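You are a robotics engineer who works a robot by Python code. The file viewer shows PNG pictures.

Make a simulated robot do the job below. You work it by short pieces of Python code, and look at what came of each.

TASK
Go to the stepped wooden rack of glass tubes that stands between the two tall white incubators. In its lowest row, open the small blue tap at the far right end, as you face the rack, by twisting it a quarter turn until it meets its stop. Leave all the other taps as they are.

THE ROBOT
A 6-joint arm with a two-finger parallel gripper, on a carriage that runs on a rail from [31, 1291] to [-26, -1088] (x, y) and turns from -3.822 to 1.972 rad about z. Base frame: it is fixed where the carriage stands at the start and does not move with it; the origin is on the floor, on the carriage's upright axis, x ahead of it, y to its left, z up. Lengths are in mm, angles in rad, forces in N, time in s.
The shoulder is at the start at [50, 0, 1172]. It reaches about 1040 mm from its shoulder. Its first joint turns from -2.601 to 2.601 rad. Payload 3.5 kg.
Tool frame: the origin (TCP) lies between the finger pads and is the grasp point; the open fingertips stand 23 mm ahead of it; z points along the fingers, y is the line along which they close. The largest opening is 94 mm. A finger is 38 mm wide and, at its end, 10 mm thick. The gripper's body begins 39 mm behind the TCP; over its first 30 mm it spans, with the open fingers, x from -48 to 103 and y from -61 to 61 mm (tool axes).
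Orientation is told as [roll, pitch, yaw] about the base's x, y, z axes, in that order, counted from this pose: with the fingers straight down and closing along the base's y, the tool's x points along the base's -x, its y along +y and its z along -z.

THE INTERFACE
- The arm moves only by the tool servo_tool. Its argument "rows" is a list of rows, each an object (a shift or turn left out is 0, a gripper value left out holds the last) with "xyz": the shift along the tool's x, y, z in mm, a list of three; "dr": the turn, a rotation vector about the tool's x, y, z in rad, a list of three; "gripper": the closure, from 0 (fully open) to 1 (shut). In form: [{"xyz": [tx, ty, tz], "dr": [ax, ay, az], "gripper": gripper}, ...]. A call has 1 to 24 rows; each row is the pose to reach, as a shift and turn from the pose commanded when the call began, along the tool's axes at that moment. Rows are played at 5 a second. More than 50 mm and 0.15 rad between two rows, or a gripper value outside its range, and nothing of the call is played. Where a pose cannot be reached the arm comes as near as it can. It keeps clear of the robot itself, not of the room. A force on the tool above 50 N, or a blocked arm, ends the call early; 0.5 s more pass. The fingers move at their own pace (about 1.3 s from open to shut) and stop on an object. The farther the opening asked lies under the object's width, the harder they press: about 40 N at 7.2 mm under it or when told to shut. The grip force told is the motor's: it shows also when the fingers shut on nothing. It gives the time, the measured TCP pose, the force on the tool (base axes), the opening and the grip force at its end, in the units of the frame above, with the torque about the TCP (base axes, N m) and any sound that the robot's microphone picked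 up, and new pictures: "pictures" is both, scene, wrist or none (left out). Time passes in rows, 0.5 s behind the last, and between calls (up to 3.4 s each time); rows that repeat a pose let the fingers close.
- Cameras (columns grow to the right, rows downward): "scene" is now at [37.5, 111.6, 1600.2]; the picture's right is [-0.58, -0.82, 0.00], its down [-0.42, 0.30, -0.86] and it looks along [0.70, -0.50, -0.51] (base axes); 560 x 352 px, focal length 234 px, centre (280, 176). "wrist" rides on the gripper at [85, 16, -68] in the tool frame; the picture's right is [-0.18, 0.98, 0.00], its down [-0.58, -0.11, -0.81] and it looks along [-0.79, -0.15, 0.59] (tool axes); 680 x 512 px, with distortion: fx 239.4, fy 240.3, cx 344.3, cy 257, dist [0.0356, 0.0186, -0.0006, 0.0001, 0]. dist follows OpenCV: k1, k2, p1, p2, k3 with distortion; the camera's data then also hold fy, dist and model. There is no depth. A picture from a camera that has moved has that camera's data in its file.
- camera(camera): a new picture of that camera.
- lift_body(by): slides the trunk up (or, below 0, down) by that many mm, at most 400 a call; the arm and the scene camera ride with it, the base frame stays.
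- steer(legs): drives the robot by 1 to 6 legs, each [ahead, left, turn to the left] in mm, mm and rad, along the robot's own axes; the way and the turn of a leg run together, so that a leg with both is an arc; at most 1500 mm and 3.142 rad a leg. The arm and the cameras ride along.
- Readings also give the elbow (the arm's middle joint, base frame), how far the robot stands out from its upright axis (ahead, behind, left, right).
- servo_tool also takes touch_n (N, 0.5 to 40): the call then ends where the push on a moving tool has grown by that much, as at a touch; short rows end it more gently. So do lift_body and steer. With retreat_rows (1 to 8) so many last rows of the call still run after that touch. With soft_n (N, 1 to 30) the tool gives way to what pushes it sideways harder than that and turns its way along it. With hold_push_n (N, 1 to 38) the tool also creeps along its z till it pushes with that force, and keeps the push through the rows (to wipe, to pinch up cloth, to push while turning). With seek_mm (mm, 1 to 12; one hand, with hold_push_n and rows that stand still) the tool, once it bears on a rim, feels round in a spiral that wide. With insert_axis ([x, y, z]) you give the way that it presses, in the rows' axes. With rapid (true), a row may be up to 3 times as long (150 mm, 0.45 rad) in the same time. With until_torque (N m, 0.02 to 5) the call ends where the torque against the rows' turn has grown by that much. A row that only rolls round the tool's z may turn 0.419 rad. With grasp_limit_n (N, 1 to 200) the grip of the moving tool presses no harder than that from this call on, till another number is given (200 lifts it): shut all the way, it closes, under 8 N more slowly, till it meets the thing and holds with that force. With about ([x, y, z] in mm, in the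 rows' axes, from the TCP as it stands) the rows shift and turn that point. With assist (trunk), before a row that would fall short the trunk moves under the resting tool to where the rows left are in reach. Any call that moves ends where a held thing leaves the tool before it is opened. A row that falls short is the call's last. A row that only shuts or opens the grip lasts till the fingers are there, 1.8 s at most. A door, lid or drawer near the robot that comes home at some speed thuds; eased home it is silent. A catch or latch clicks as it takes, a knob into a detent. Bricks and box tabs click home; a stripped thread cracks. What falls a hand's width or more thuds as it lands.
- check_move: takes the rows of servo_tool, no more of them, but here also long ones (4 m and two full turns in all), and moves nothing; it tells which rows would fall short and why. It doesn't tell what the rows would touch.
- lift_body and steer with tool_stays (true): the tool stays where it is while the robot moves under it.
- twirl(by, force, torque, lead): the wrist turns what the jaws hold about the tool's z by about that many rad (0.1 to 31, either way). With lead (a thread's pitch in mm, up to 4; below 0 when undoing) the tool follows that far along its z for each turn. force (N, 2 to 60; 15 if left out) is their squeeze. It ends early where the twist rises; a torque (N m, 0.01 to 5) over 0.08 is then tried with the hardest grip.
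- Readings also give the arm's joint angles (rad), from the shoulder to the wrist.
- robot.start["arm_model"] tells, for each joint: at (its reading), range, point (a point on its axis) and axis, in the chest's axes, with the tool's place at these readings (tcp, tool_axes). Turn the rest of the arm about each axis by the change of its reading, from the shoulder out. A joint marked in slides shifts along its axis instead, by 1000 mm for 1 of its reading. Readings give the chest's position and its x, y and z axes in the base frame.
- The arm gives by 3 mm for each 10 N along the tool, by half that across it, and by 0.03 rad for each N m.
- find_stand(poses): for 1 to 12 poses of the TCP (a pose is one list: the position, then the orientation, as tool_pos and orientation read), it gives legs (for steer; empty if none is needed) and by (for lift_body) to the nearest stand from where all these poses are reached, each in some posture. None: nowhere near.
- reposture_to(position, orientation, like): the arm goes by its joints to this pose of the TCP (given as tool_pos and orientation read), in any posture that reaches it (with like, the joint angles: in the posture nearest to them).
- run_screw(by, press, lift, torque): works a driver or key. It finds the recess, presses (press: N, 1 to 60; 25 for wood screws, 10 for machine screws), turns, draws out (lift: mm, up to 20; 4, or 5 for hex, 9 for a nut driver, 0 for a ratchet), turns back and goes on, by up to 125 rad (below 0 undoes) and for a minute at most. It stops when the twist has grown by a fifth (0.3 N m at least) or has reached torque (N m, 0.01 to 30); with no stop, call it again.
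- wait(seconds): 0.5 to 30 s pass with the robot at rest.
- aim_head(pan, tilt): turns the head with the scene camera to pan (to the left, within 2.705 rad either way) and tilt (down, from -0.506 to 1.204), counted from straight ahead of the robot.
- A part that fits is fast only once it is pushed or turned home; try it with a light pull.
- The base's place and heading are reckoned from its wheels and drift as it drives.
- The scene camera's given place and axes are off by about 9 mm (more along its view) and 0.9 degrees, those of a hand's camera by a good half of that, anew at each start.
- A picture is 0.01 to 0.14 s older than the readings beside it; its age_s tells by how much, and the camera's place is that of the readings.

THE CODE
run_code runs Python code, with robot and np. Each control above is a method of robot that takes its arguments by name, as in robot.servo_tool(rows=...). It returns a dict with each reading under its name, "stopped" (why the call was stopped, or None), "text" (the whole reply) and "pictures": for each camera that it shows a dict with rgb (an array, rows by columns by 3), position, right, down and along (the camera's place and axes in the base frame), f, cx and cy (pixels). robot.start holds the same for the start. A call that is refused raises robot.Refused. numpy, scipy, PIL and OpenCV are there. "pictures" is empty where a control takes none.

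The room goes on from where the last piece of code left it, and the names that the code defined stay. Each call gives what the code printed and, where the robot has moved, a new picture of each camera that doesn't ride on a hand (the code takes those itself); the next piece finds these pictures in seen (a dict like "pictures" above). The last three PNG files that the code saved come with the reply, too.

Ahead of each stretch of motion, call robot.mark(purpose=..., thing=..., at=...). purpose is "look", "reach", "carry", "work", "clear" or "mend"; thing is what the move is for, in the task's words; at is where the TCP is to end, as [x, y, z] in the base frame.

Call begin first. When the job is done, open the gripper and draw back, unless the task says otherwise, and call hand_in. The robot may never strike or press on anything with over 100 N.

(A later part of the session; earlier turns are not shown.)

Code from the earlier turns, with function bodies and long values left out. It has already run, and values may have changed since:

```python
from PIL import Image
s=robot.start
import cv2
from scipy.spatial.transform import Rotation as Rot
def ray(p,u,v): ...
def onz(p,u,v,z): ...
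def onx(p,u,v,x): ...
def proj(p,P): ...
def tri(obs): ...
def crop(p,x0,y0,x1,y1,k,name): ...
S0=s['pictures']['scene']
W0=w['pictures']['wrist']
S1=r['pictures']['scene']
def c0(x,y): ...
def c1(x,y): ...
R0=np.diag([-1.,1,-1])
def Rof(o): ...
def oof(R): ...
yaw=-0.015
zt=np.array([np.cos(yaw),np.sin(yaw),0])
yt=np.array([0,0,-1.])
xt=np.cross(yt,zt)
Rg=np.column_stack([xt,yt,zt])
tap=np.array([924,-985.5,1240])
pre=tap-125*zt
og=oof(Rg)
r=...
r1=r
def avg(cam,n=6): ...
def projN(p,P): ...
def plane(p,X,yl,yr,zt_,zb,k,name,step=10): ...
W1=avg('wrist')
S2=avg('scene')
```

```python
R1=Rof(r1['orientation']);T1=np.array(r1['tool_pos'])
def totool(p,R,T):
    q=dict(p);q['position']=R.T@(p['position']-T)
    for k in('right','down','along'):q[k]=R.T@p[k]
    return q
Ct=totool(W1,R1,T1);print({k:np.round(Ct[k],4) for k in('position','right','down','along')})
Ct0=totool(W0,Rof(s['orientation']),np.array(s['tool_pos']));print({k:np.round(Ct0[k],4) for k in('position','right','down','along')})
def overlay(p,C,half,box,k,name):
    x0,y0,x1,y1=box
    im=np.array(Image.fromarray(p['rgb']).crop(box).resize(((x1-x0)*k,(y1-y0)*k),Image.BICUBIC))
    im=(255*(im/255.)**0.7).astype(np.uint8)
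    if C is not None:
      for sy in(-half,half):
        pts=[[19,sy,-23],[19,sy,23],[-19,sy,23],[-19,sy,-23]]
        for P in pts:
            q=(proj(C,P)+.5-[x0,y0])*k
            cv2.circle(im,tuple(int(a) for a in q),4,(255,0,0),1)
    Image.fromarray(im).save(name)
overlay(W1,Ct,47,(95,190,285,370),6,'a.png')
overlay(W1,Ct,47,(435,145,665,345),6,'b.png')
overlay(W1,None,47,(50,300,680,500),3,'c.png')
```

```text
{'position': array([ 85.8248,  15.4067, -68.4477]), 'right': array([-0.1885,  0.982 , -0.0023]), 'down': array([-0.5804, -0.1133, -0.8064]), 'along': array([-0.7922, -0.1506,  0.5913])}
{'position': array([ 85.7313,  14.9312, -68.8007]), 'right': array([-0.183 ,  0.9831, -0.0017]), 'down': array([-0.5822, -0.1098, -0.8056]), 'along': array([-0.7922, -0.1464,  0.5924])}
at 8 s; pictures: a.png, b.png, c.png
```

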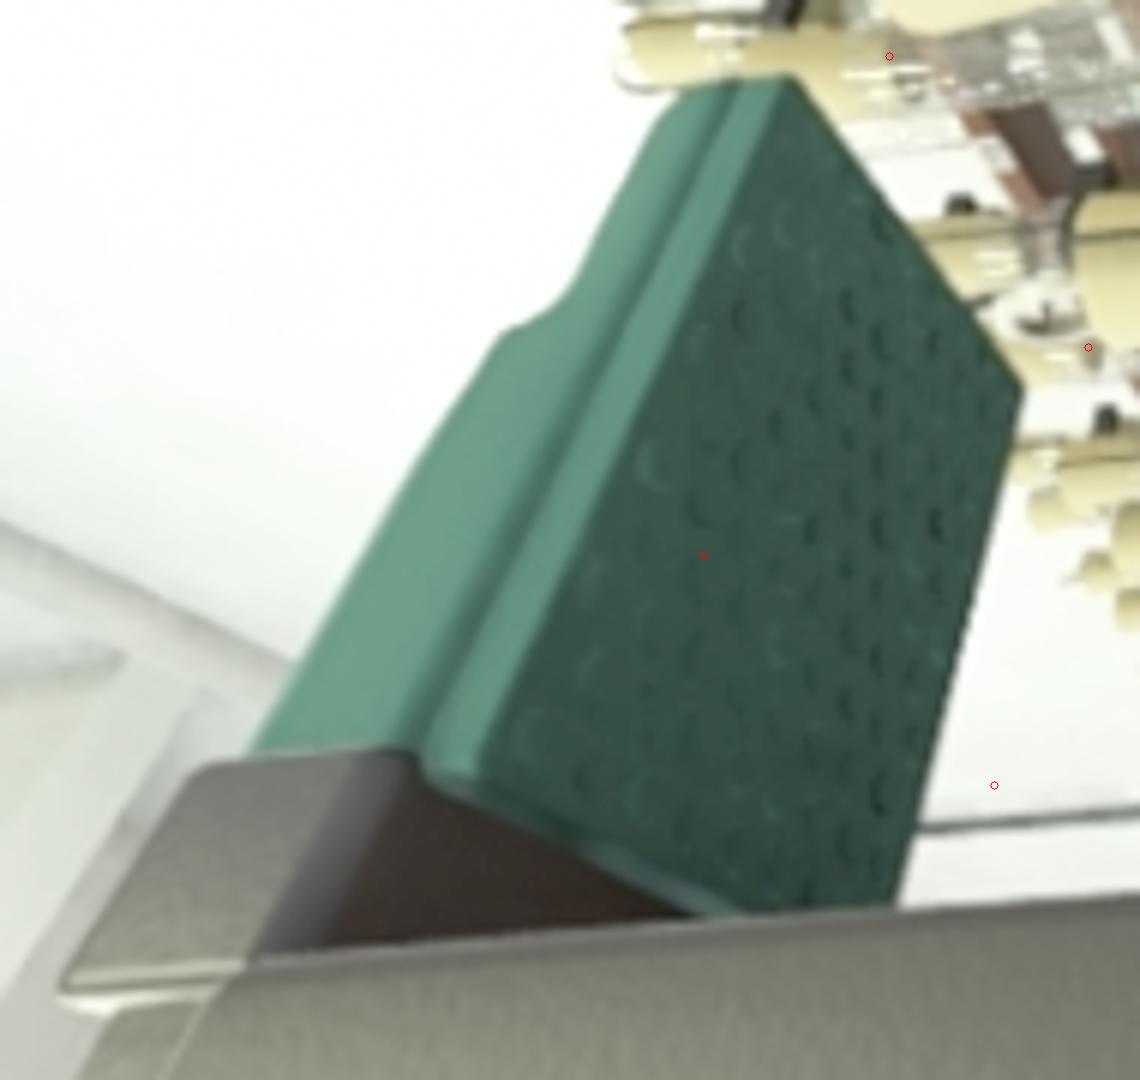

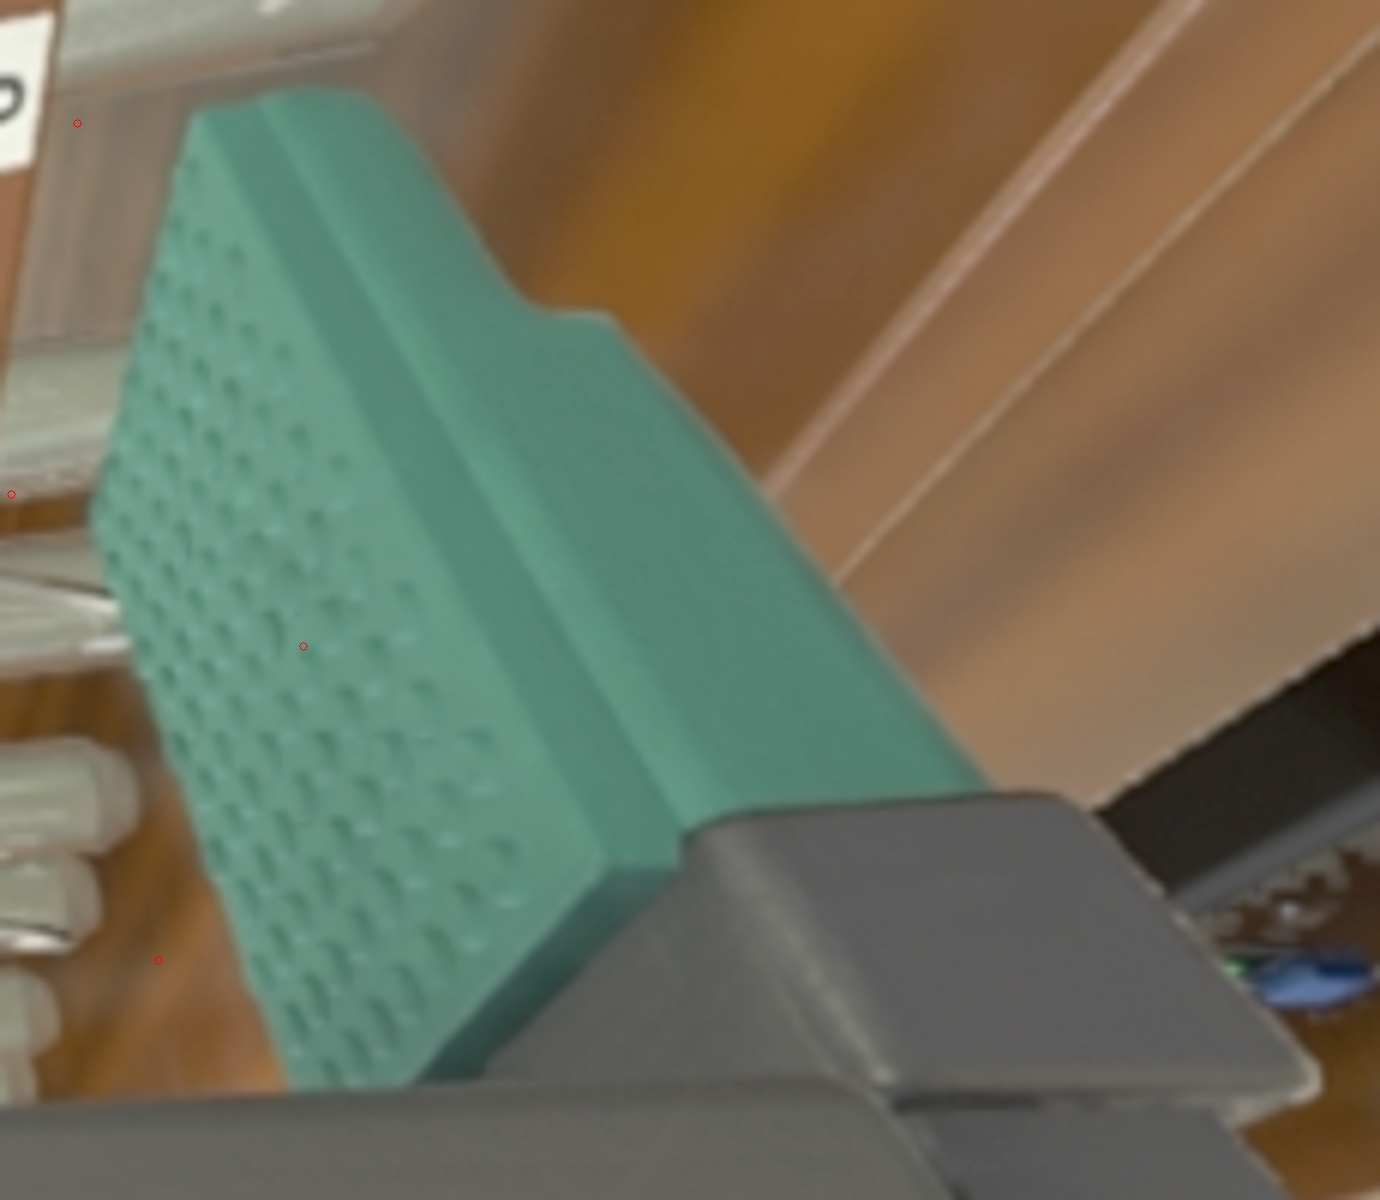

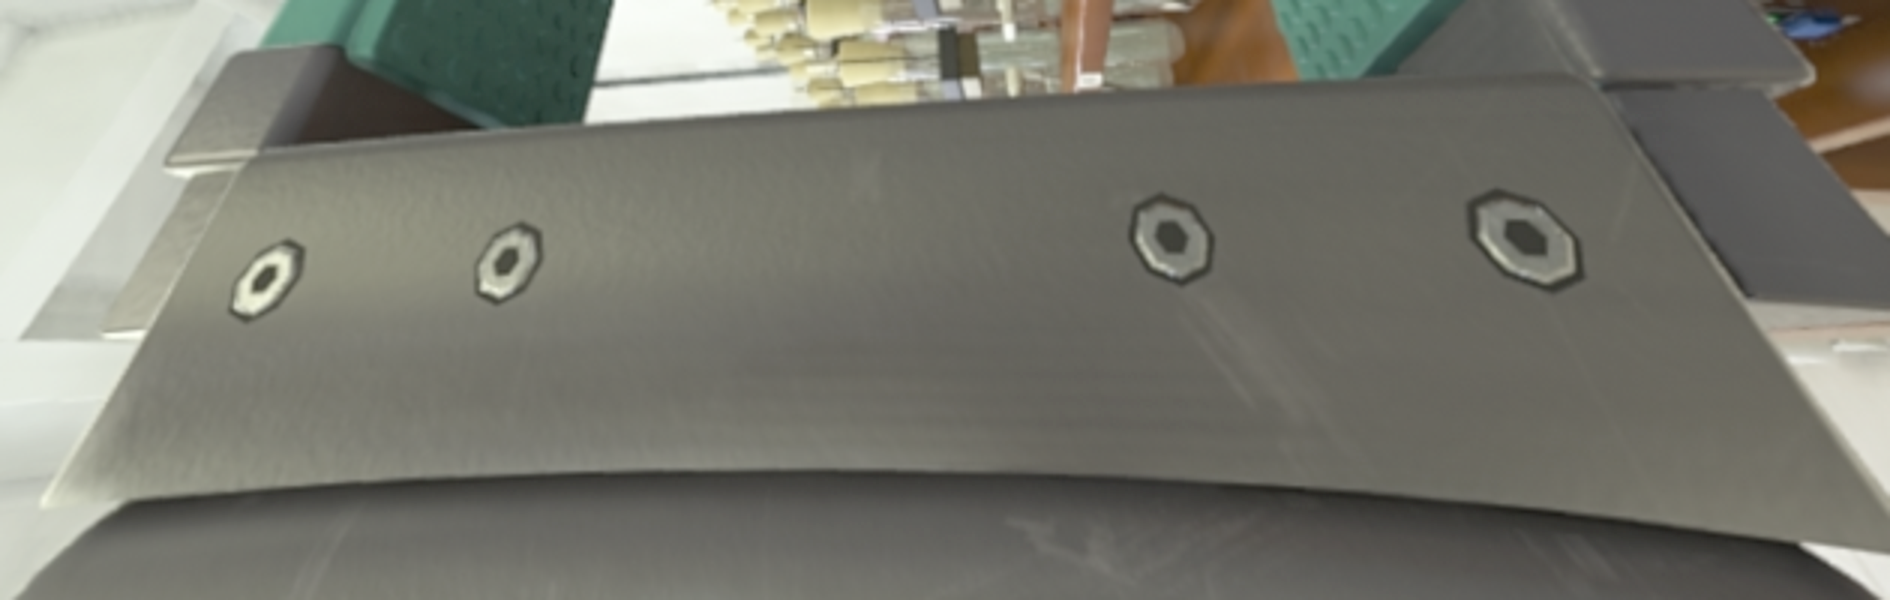

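```python
from scipy.optimize import least_squares
def pa(x,y): return (95+x/6-.5,190+y/6-.5)
def pb(x,y): return (435+x/6-.5,145+y/6-.5)
def pc(x,y): return (50+x/3-.5,300+y/3-.5)
fo=dict(Ln=pa(795,76),Lf=pa(1025,388),Lb=pa(474,778),Rn=pb(196,110),Rf=pb(89,520),Rb=pb(607,866))
sc=[pc(265,279),pc(507,261),pc(1172,238),pc(1525,239)]
def camof(x,C=Ct0):
    q=dict(C);D=Rot.from_rotvec(x[3:6]).as_matrix()
    q['position']=C['position']+x[:3]
    for k in('right','down','along'):q[k]=D@C[k]
    return q
def res(x,half):
    C=camof(x);hw,zb,sx,sz,s1,s2=x[6:12];e=[]
    for k,P in dict(Ln=[hw,-half,23],Lf=[-hw,-half,23],Lb=[hw,-half,zb],Rn=[hw,half,23],Rf=[-hw,half,23],Rb=[hw,half,zb]).items():
        e+=list(proj(C,P)-fo[k])
    for P,q in zip([[sx,-s2,sz],[sx,-s1,sz],[sx,s1,sz],[sx,s2,sz]],sc): e+=list(proj(C,P)-q)
    e+=list(x[3:6]/0.02)+[(sx-25)/50]
    return e
for half in(47,50,53):
    f=least_squares(res,[0,0,0,0,0,0,19,-30,25,-50,20,40],args=(half,))
    print(half,f.x.round(3),np.round(f.fun,1),camof(f.x)['position'])
f=least_squares(res,[0,0,0,0,0,0,19,-30,25,-50,20,40],args=(47,))
Cc=camof(f.x)
def tobase(p,C,R,T):
    q=dict(p);q['position']=R@C['position']+T
    for k in('right','down','along'):q[k]=R@C[k]
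    return q
W1c=tobase(W1,Cc,R1,T1)
u,v=proj(W1,[924,-989.5,1225.5]);print(u,v)
for X in(910,920,930,940):print(onx(W1c,u,v,X))
crop(S2,200,125,290,195,12,'c.png')
```

```text
47 [-1.1391e+01 -1.3560e+00  1.3307e+01  2.0000e-03  1.0000e-02  4.0000e-03
  1.7909e+01 -2.7625e+01  2.5481e+01 -4.6903e+01  2.1239e+01  3.8649e+01] [-0.2 -0.4  0.3 -0.4 -0.1 -0.3  0.   0.2  0.9  0.3 -0.3  0.4  0.2  0.4
 -0.1  0.5 -0.1 -0.2  0.1 -0.5  0.1  0.5  0.2  0. ] [ 74.33984951  13.57534575 -55.49367438]
50 [-6.6470e+00 -4.8900e-01  8.2970e+00  2.0000e-03  1.0000e-02  4.0000e-03
  1.9052e+01 -3.0856e+01  2.7106e+01 -5.1365e+01  2.2595e+01  4.1116e+01] [-0.2 -0.4  0.3 -0.4 -0.1 -0.3  0.   0.2  0.9  0.3 -0.3  0.4  0.2  0.4
 -0.1  0.5 -0.1 -0.2  0.1 -0.5  0.1  0.5  0.2  0. ] [ 79.08463141  14.44211445 -60.50407247]
53 [-1.9020e+00  3.7800e-01  3.2860e+00  2.0000e-03  1.0000e-02  4.0000e-03
  2.0195e+01 -3.4088e+01  2.8732e+01 -5.5827e+01  2.3951e+01  4.3583e+01] [-0.2 -0.4  0.3 -0.4 -0.1 -0.3  0.   0.2  0.9  0.3 -0.3  0.4  0.2  0.4
 -0.1  0.5 -0.1 -0.2  0.1 -0.5  0.1  0.5  0.2  0.1] [ 83.82933617  15.30894781 -65.51450903]
364.3195950737088 111.50695088380778
[ 910.         -991.59521239 1227.54341053]
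[ 920.         -987.65005657 1227.59232258]
[ 930.         -983.70490074 1227.64123462]
[ 940.         -979.75974492 1227.69014667]
at 8 s; pictures: c.png
```

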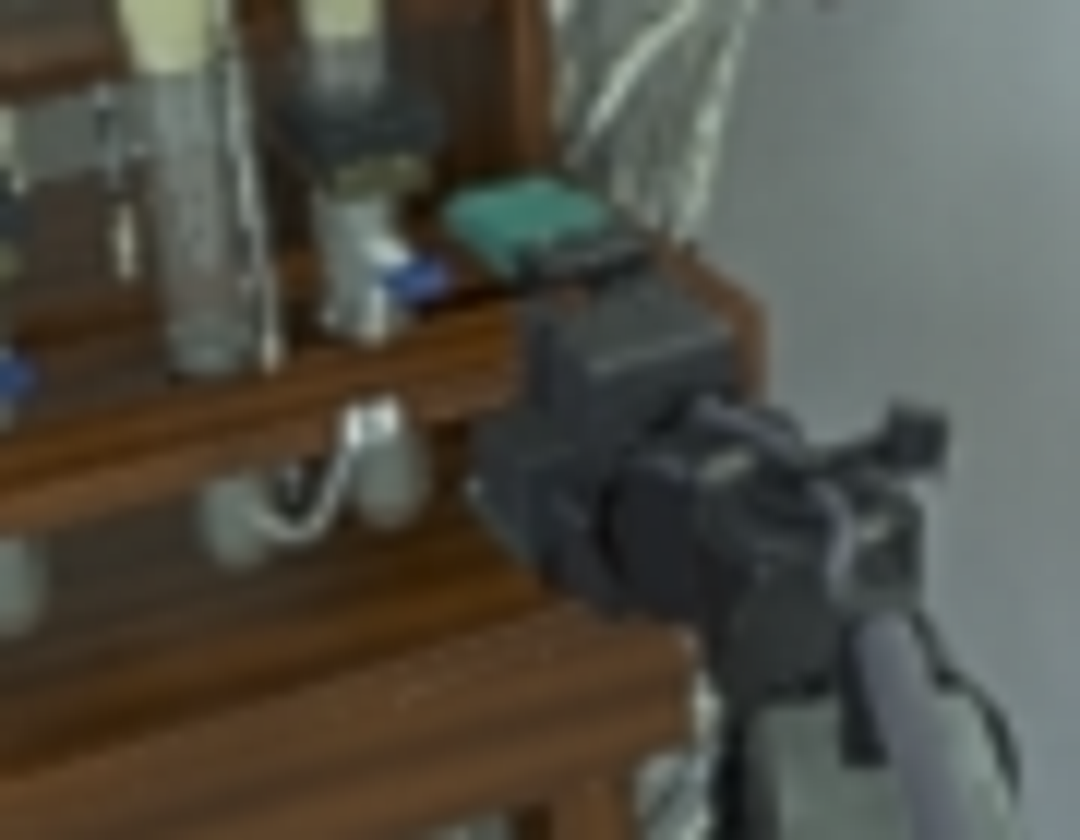

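```python
cmdT=pre.copy();cmdR=Rg.copy()
def rows_to(T,R,n,g=None):
    d=cmdR.T@(np.array(T)-cmdT);rv=Rot.from_matrix(cmdR.T@R).as_rotvec();out=[]
    for i in range(1,n+1):
        a=i/n;a=a*a*(3-2*a)
        row=dict(xyz=[float(x) for x in d*a],dr=[float(x) for x in rv*a])
        if g is not None:row['gripper']=g
        out.append(row)
    return out
T=np.array([856,-986.5,1227.3])
rows=rows_to(T,Rg,7,0.75)
ck=robot.check_move(rows=rows);print(ck)
```

```text
{'stopped': None, 'text': "would fall short: row 3, 4, 5, 6, 7 (row 3: the arm can't take that pose from this posture; short by 12.0 mm and 0.0 rad; no clear posture reaches the last pose from here; with assist the robot looks for a place from which the rows are in reach)", 'would fall short': "row 3, 4, 5, 6, 7 (row 3: the arm can't take that pose from this posture; short by 12.0 mm and 0.0 rad; no clear posture reaches the last pose from here; with assist the robot looks for a place from which the rows are in reach)", 'pictures': {}}
at 8 s; pictures: scene
```

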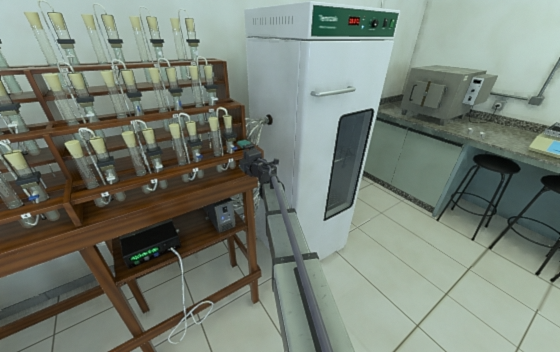

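```python
robot.mark(purpose='reach',thing='small blue tap at the far right of the lowest row',at=[856,-986.5,1227.3])
r=robot.lift_body(by=-13)
print(r['tool_pos'],r['orientation'])
cmdT=cmdT+[0,0,-13]
T=np.array([856,-986.5,cmdT[2]])
rows=rows_to(T,Rg,7,0.75)
ck=robot.check_move(rows=rows);print(ck['text'])
if 'row' not in str(ck.get('would fall short','')) or 'no row' in str(ck.get('would fall short','')):
    r=robot.servo_tool(rows=rows);cmdT=T
    print(r['text']);r2=r
    W2=avg('wrist')
    Image.fromarray(W2['rgb']).resize((1360,1024),Image.LANCZOS).save('w.png')
    plane(W2,924,-920,-1060,1300,1170,8,'p.png')
    print({k:v for k,v in W2.items() if k!='rgb'})
```

```text
[798.4, -984.9, 1227.0] [-1.571, 0.001, 1.551]
every row is in reach
clock: 10.5
tool_pos: [855.8, -987.3, 1227.0]
orientation: [-1.567, -0.001, 1.551]
wrist_force: [0.6, -0.2, 0.3]
ft_torque: [0.0, 0.01, 0.04]
grip_width: 23.9
finger_force: 0.2
joint angles: [0.403, 0.0, 0.159, 0.148, -1.58, 0.387, 0.007]
elbow: [591.8, -944.0, 1227.5]
joints allow a turn about the tool's z of: [2.967, -2.967]
trunk travel left (down, up): [-752.0, 218.0]
robot x, y, heading: [-18.6, -706.4, -0.003]
stands out: [897.0, 218.0, 2208.0, 597.0]
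chest position: [-17.0, -704.0, 1227.6]
chest axes: [[1.0, -0.0029, 0.0], [0.0029, 1.0, 0.0], [0.0, 0.0, 1.0]]
head pan, tilt: [-0.616, 0.538]
{'position': array([  785.9, -1070.2,  1211.9]), 'right': array([-1.000e-04,  1.829e-01, -9.832e-01]), 'down': array([-0.7947,  0.5967,  0.1111]), 'along': array([0.607 , 0.7813, 0.1453]), 'f': 239.4, 'cx': 344.3, 'cy': 257.0, 'fy': 240.3, 'dist': array([ 0.0356,  0.0186, -0.0006,  0.0001,  0.    ]), 'model': 'radial', 'age_s': 0.083}
at 10 s; pictures: scene, w.png, p.png
```

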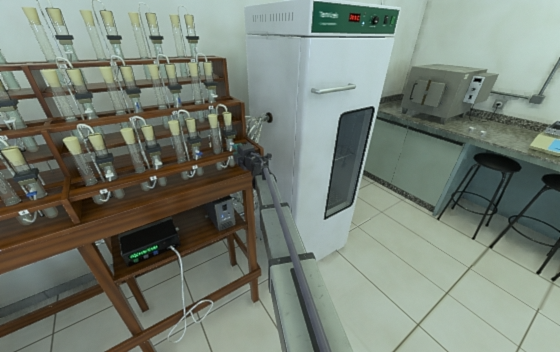

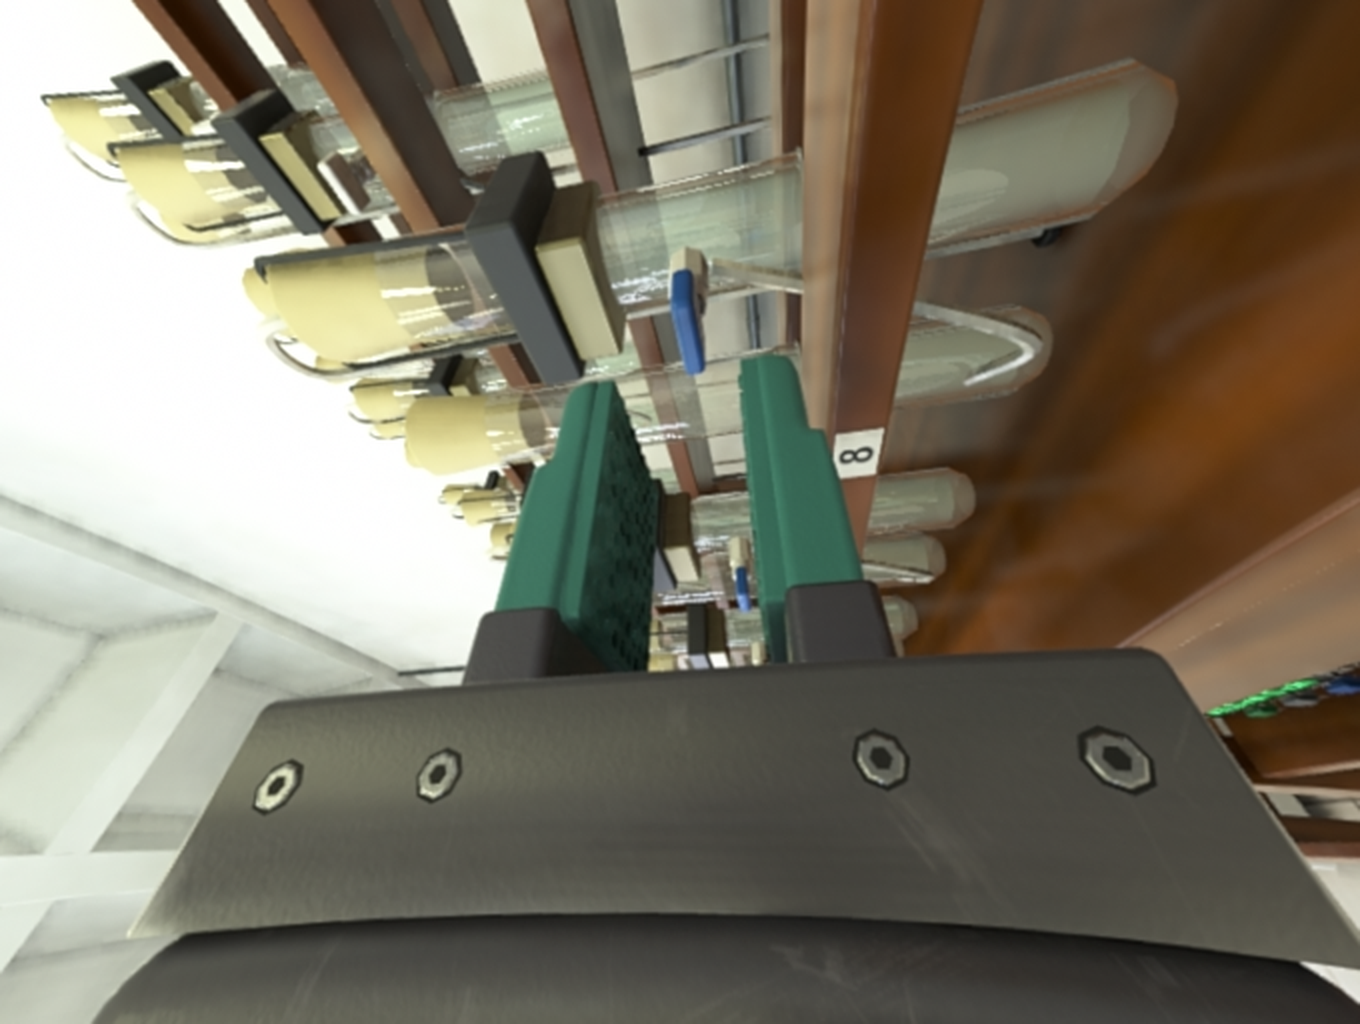

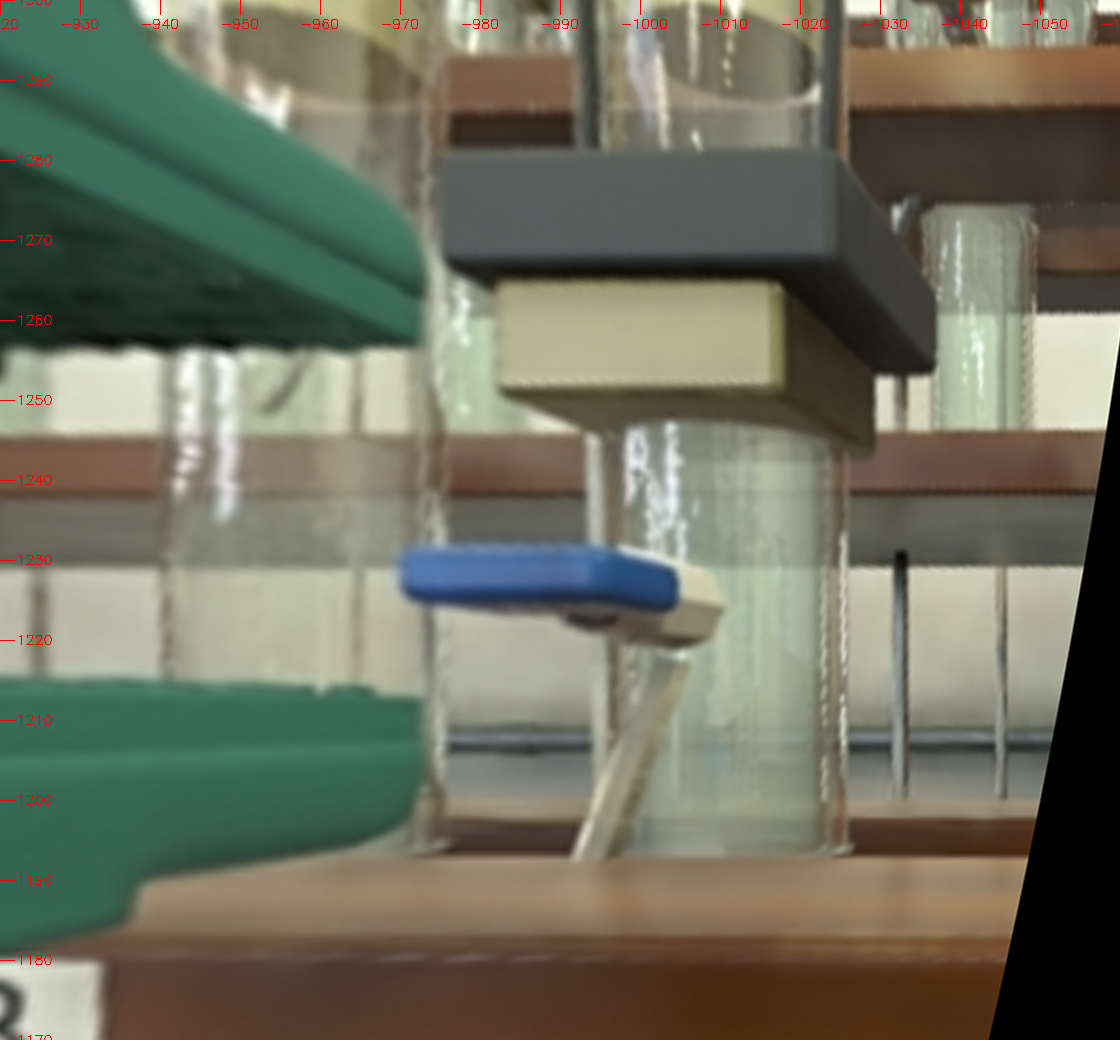

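```python
overlay(W2,camof(least_squares(res,f.x,args=(50,)).x),15,(230,160,450,345),6,'a.png')
plane(W1,924,-965,-1025,1245,1205,20,'p1.png',5)
_=plane(W2,924,-965,-1025,1245,1205,20,'p2.png',5)
```

```text
at 10 s; pictures: a.png, p1.png, p2.png
```

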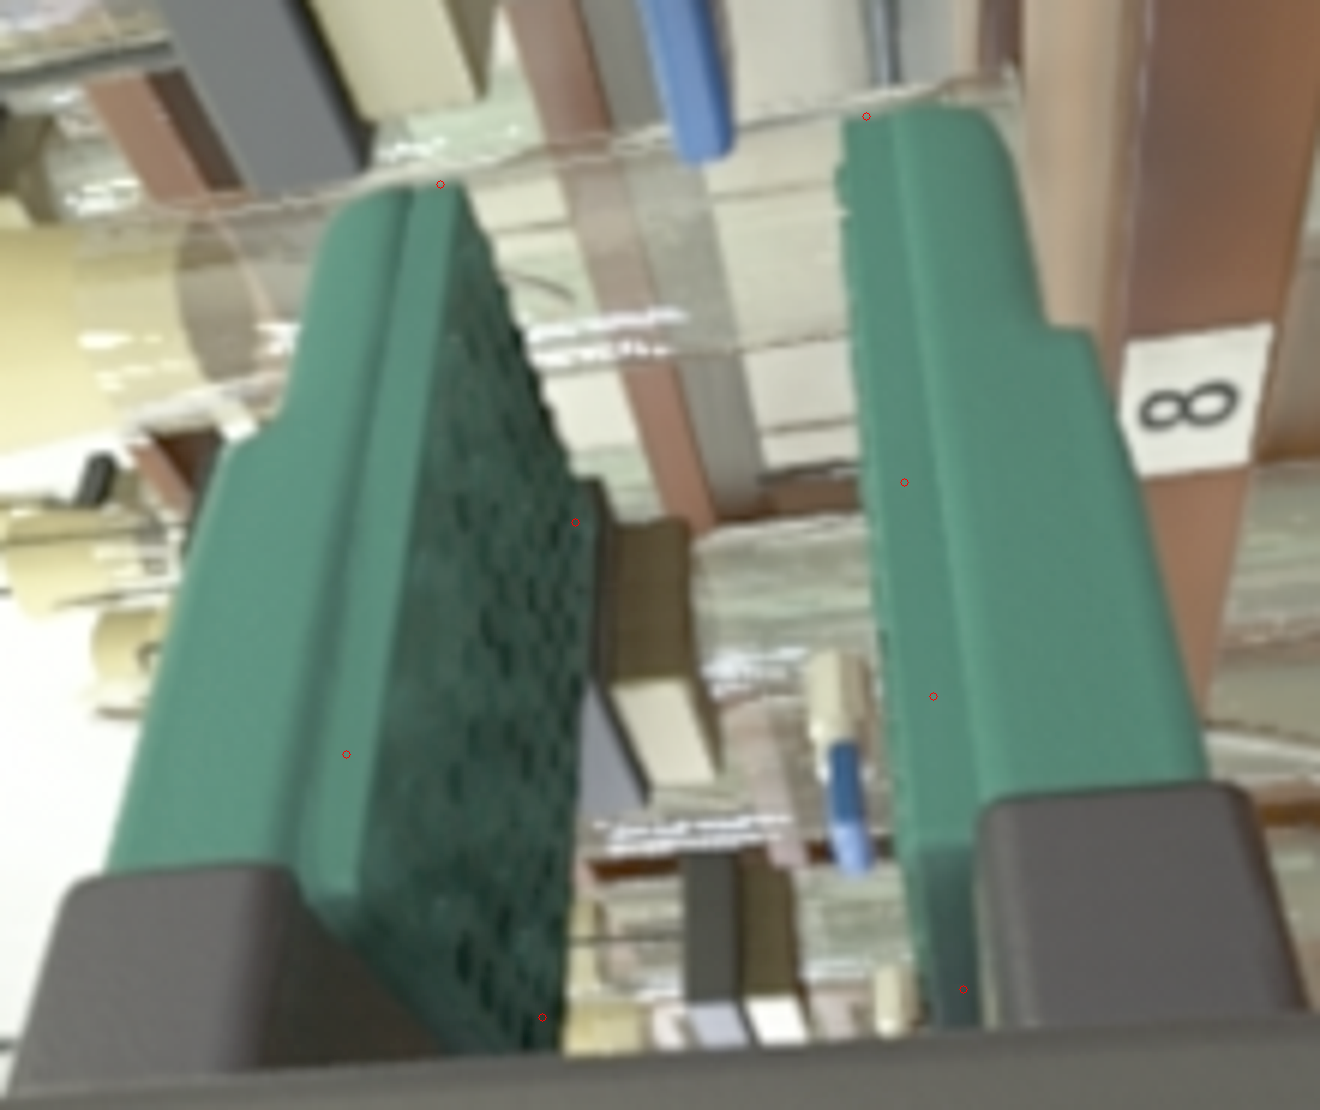

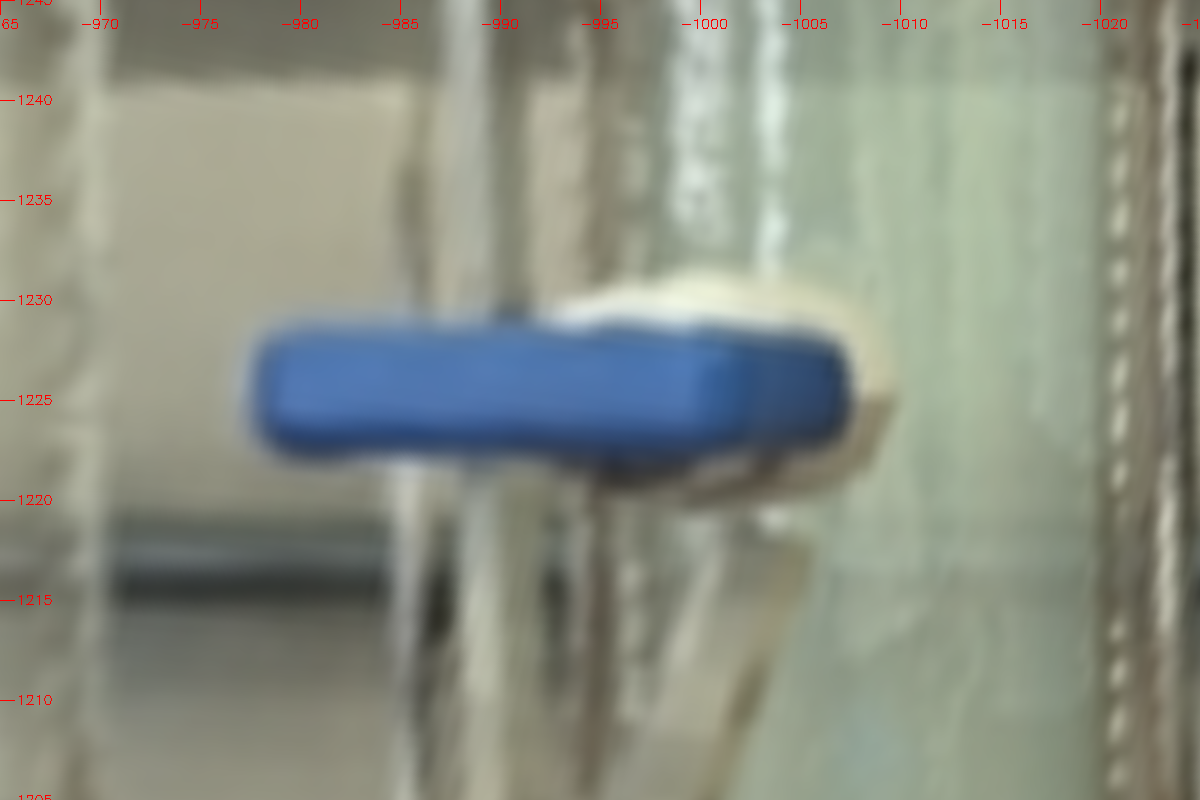

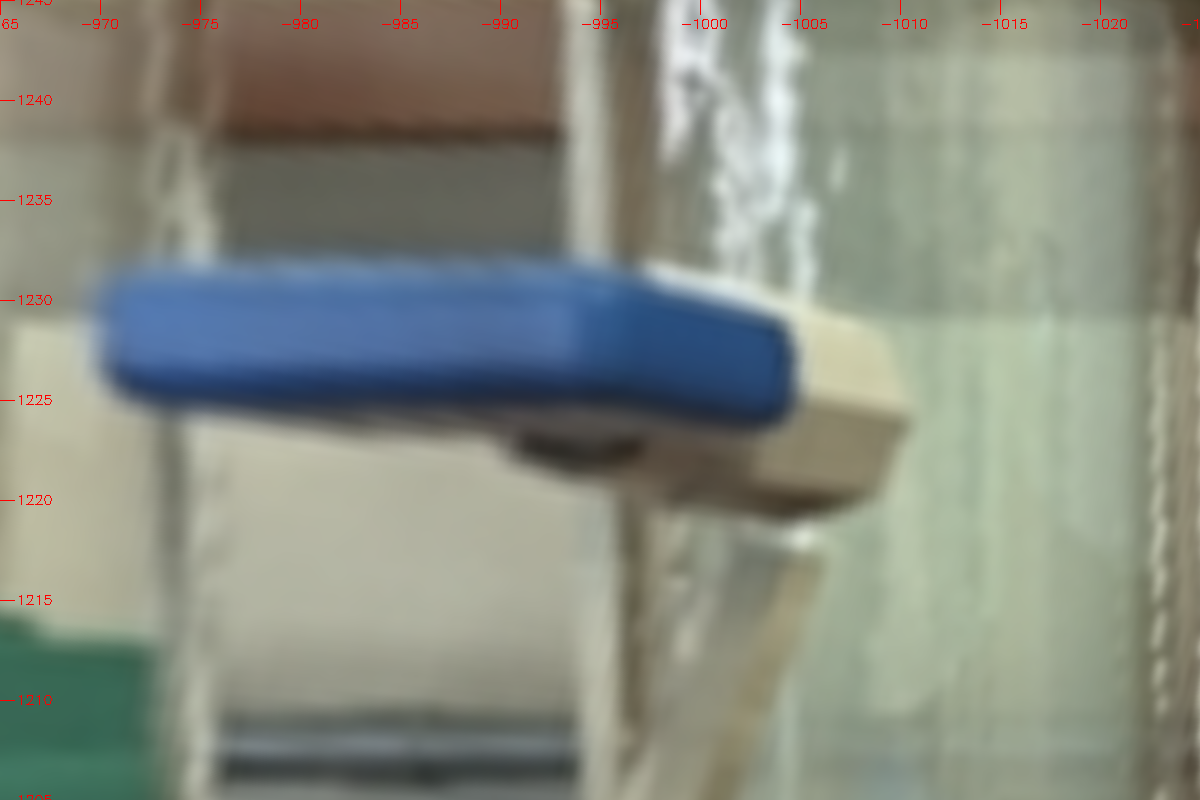

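```python
def pd(x,y): return (230+x/6-.5,160+y/6-.5)
fc=dict(Ln=pd(462,181),Lf=pd(594,520),Lb=pd(355,897),Rn=pd(843,118),Rb=pd(908,850))
def res2(x):
    e_=x[12];out=res(x[:12],47+e_);C=camof(x);hw,zb=x[6:8];half=23.7/2+e_
    for k,P in dict(Ln=[hw,-half,23],Lf=[-hw,-half,23],Lb=[hw,-half,zb],Rn=[hw,half,23],Rb=[hw,half,zb]).items():
        out+=list(proj(C,P)-fc[k])
    return out
f2=least_squares(res2,list(f.x)+[1]);print(f2.x.round(3),f2.fun.round(1));Cc=camof(f2.x);print(Cc['position'])
R2=Rof(r2['orientation']);T2=np.array(r2['tool_pos'])
Rm=Rof([-1.5708,0,1.552])
T1m=np.array([799.1,-984.5,1240.1]);T2m=np.array([855.9,-987.3,1227.0])
W1c=tobase(W1,Cc,Rm,T1m);W2c=tobase(W2,Cc,Rm,T2m)
# features
def rect(p,X,yl,yr,zt_,zb,k):
    ys=yl-np.arange(int((yl-yr)*k))/k;zs=zt_-np.arange(int((zt_-zb)*k))/k
    Y,Z=np.meshgrid(ys,zs);P=np.stack([np.full_like(Y,X),Y,Z],-1);u,v=projN(p,P)
    return cv2.remap(p['rgb'],u.astype(np.float32),v.astype(np.float32),cv2.INTER_CUBIC)
A=rect(W1c,924,-700,-1060,1420,1080,3);B=rect(W2c,924,-700,-1060,1420,1080,3)
Image.fromarray(A).save('A.png');Image.fromarray(B).save('B.png')
def q(p,x,y): return proj(p,[924,-965-x/20,1245-y/20])
def q8(p,x,y): return proj(p,[924,-920-x/8,1300-y/8])
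for n,a,b in[('left edge',(250,385),(95,332)),('front right',(722,383),(605,330)),('back right',(853,388),(797,372)),('hex',(900,395),(915,415))]:
    print(n,*tri([(W1c,*q(W1,*a)),(W2c,*q(W2,*b))]))
for n,a,b in[('olive bl',(504,385),(497,387)),('olive br',(786,388),(778,388)),('black tl',(453,157),(441,150)),('black tr',(845,156),(830,152)),('black back',(919,329),(936,372)),('label',(248,956),(103,962))]:
    print(n,*tri([(W1c,*q8(W1,*a)),(W2c,*q8(W2,*b))]))
for n,a,b in[('lab8',(865,323),(857,453)),('tap7',(760,507),(744,601))]:
    print(n,*tri([(W1c,a[0]/2-.5,a[1]/2-.5),(W2c,b[0]/2-.5,b[1]/2-.5)]))
```

```text
[-1.0019e+01 -9.4700e-01  1.1981e+01  3.0000e-03  9.0000e-03  5.0000e-03
  1.8248e+01 -2.8577e+01  2.5760e+01 -4.8091e+01  2.1732e+01  3.9530e+01
  8.4400e-01] [-0.3 -0.4  0.4 -0.4 -0.2 -0.  -0.  -0.   0.9  0.2 -0.4  0.6  0.3  0.3
 -0.2  0.4 -0.2 -0.2  0.2 -0.4  0.1  0.5  0.3  0.   0.2 -0.1 -0.   0.1
 -0.  -0.3 -0.5  0.3  0.5 -0.2]
[ 75.71227018  13.98427313 -56.81954547]
left edge [ 910.6042073  -981.42661266 1227.28755818] [array([-0.1, -0. ]), array([0.1, 0.1])]
front right [  911.21780958 -1001.69208889  1227.34864091] [array([-0.1, -0.1]), array([0.2, 0.1])]
back right [  924.92840456 -1003.20794769  1227.15817562] [array([-0.1, -0.1]), array([0.1, 0.1])]
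hex [ 947.3254692  -999.04459664 1227.10718099] [array([-0.4, -0.3]), array([0.5, 0.3])]
olive bl [ 936.54562757 -975.18333182 1253.71605654] [array([-0.2, -0.1]), array([0.3, 0.2])]
olive br [  934.58776607 -1010.93451727  1252.98341963] [array([-0.2, -0.2]), array([0.3, 0.3])]
black tl [ 932.19814298 -971.04226275 1281.14464814] [array([-0.4, -0.3]), array([0.5, 0.3])]
black tr [  931.31074326 -1018.75986294  1280.72884969] [array([0.2, 0.2]), array([-0.2, -0.2])]
black back [  976.15571082 -1020.77223693  1267.64802165] [array([-0.3, -0.5]), array([0.4, 0.6])]
label [ 893.23541779 -968.71588002 1191.9066934 ] [array([-0.,  0.]), array([0., 0.])]
lab8 [ 894.29972006 -959.16686036 1185.42894025] [array([-0.2,  0. ]), array([0.3, 0. ])]
tap7 [ 912.74837882 -842.25325062 1227.7180818 ] [array([0., 0.]), array([-0.,  0.])]
at 10 s; pictures: A.png, B.png
```

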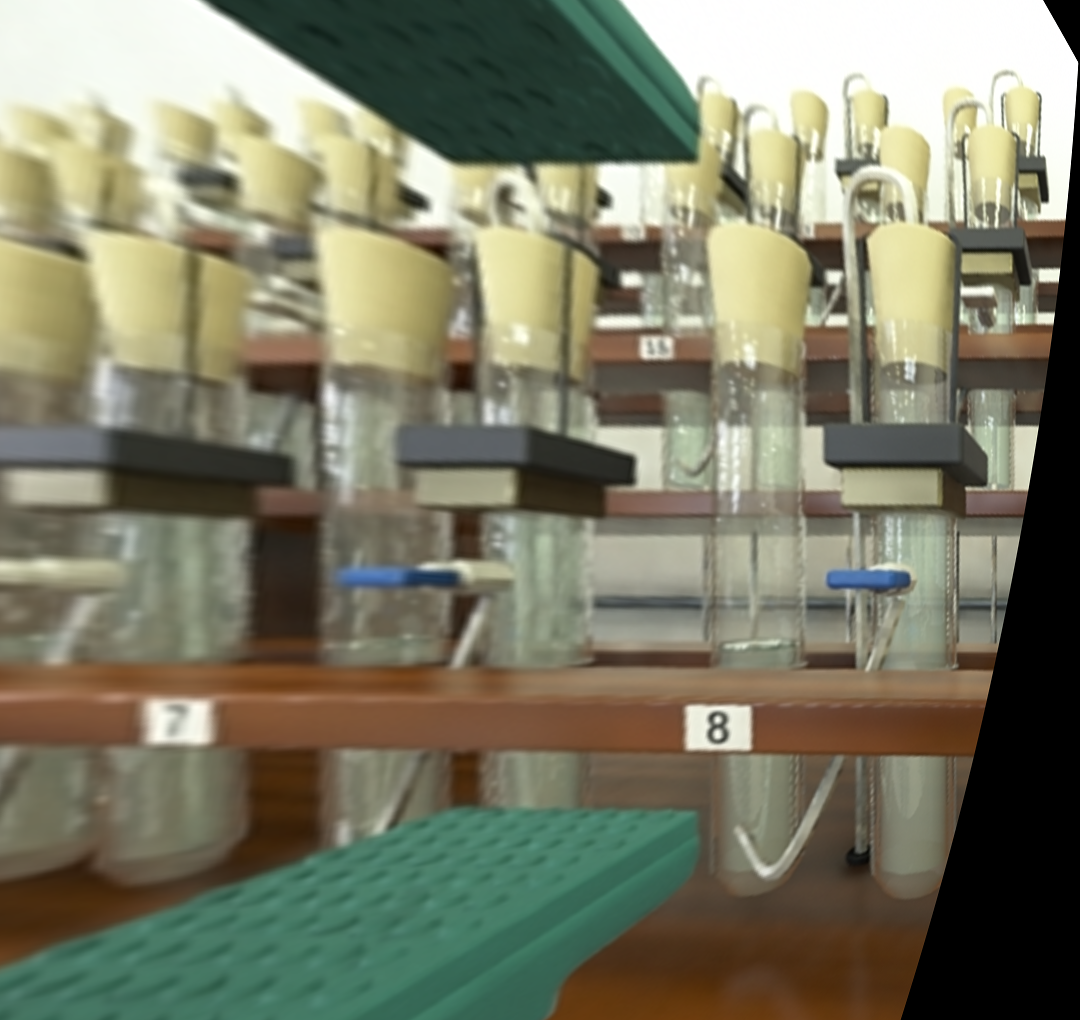

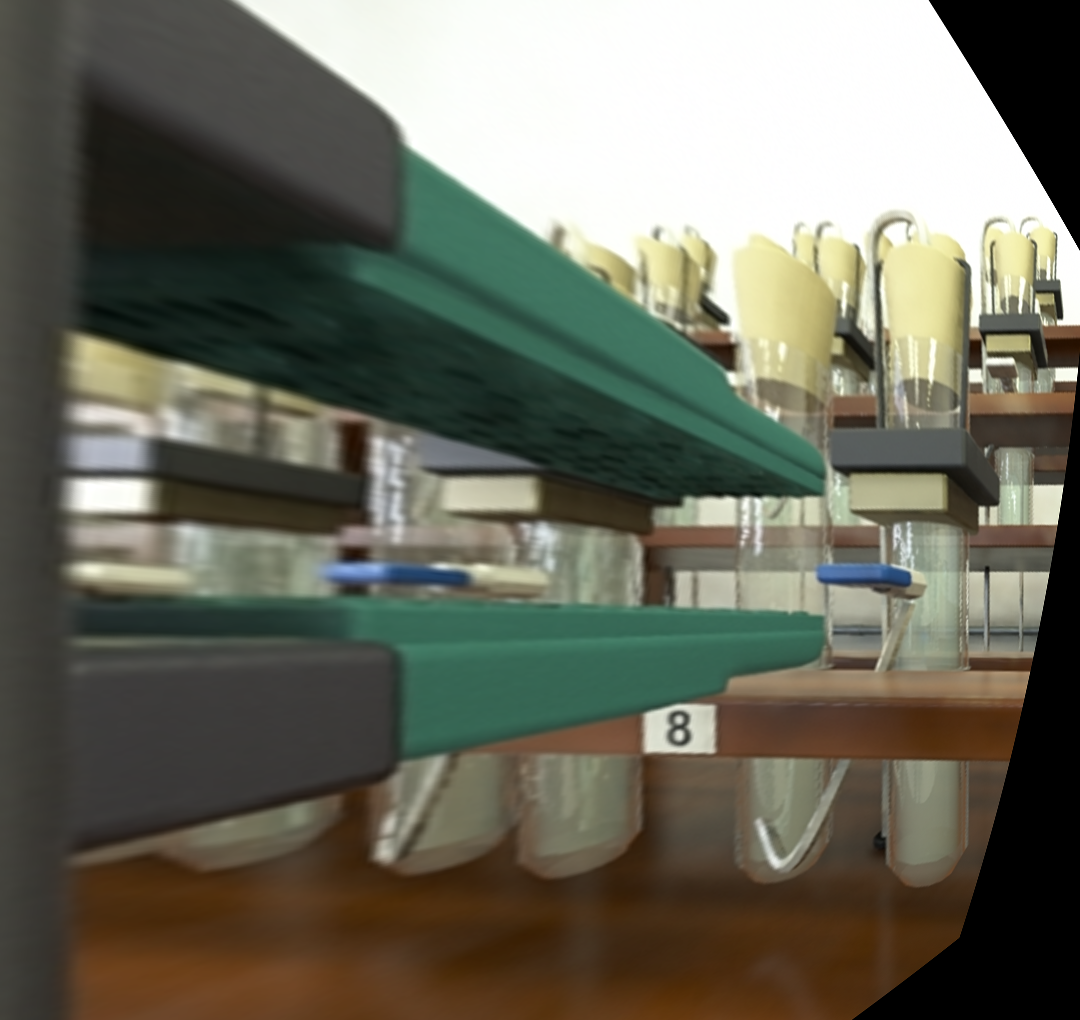

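```python
cmdT=T2m.copy();cmdR=Rm.copy()
T=np.array([899.5,-992.1,1227.0])
rows=rows_to(T,Rm,7,0.8)
# finish the sideways shift early
for i,rw in enumerate(rows):
    a=min(1,(i+1)/5);rw['xyz'][0]=rows[-1]['xyz'][0]*a*a*(3-2*a)
print(robot.check_move(rows=rows)['text'])
robot.mark(purpose='reach',thing='small blue tap at the far right of the lowest row',at=[float(a) for a in T])
r=robot.servo_tool(rows=rows,touch_n=6);cmdT=T
print(r['stopped'],r['text']);r3=r
W3=avg('wrist')
Image.fromarray(W3['rgb']).resize((1360,1024),Image.LANCZOS).save('w.png')
T3m=(np.array(r3['tool_pos'])+T)/2
W3c=tobase(W3,Cc,Rm,T3m)
_=plane(W3c,911,-940,-1060,1290,1180,10,'p.png')
crop(W3,290,140,410,290,8,'c.png')
print(W3['position'])
```

```text
every row is in reach
None clock: 12.8
tool_pos: [900.2, -992.2, 1227.7]
orientation: [-1.567, -0.001, 1.551]
wrist_force: [-0.3, 0.0, -0.2]
ft_torque: [-0.03, 0.01, 0.03]
grip_width: 18.7
finger_force: 0.1
joint angles: [0.386, 0.0, 0.182, 0.169, -1.58, 0.37, 0.009]
elbow: [636.3, -950.6, 1227.8]
joints allow a turn about the tool's z of: [2.967, -2.967]
trunk travel left (down, up): [-752.0, 218.0]
robot x, y, heading: [-18.6, -706.4, -0.003]
stands out: [941.0, 218.0, 2208.0, 597.0]
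chest position: [-17.0, -704.0, 1227.6]
chest axes: [[1.0, -0.003, 0.0], [0.003, 1.0, 0.0], [0.0, 0.0, 1.0]]
head pan, tilt: [-0.616, 0.538]
[  830.1 -1075.8  1211.2]
at 13 s; pictures: scene, w.png, p.png, c.png
```

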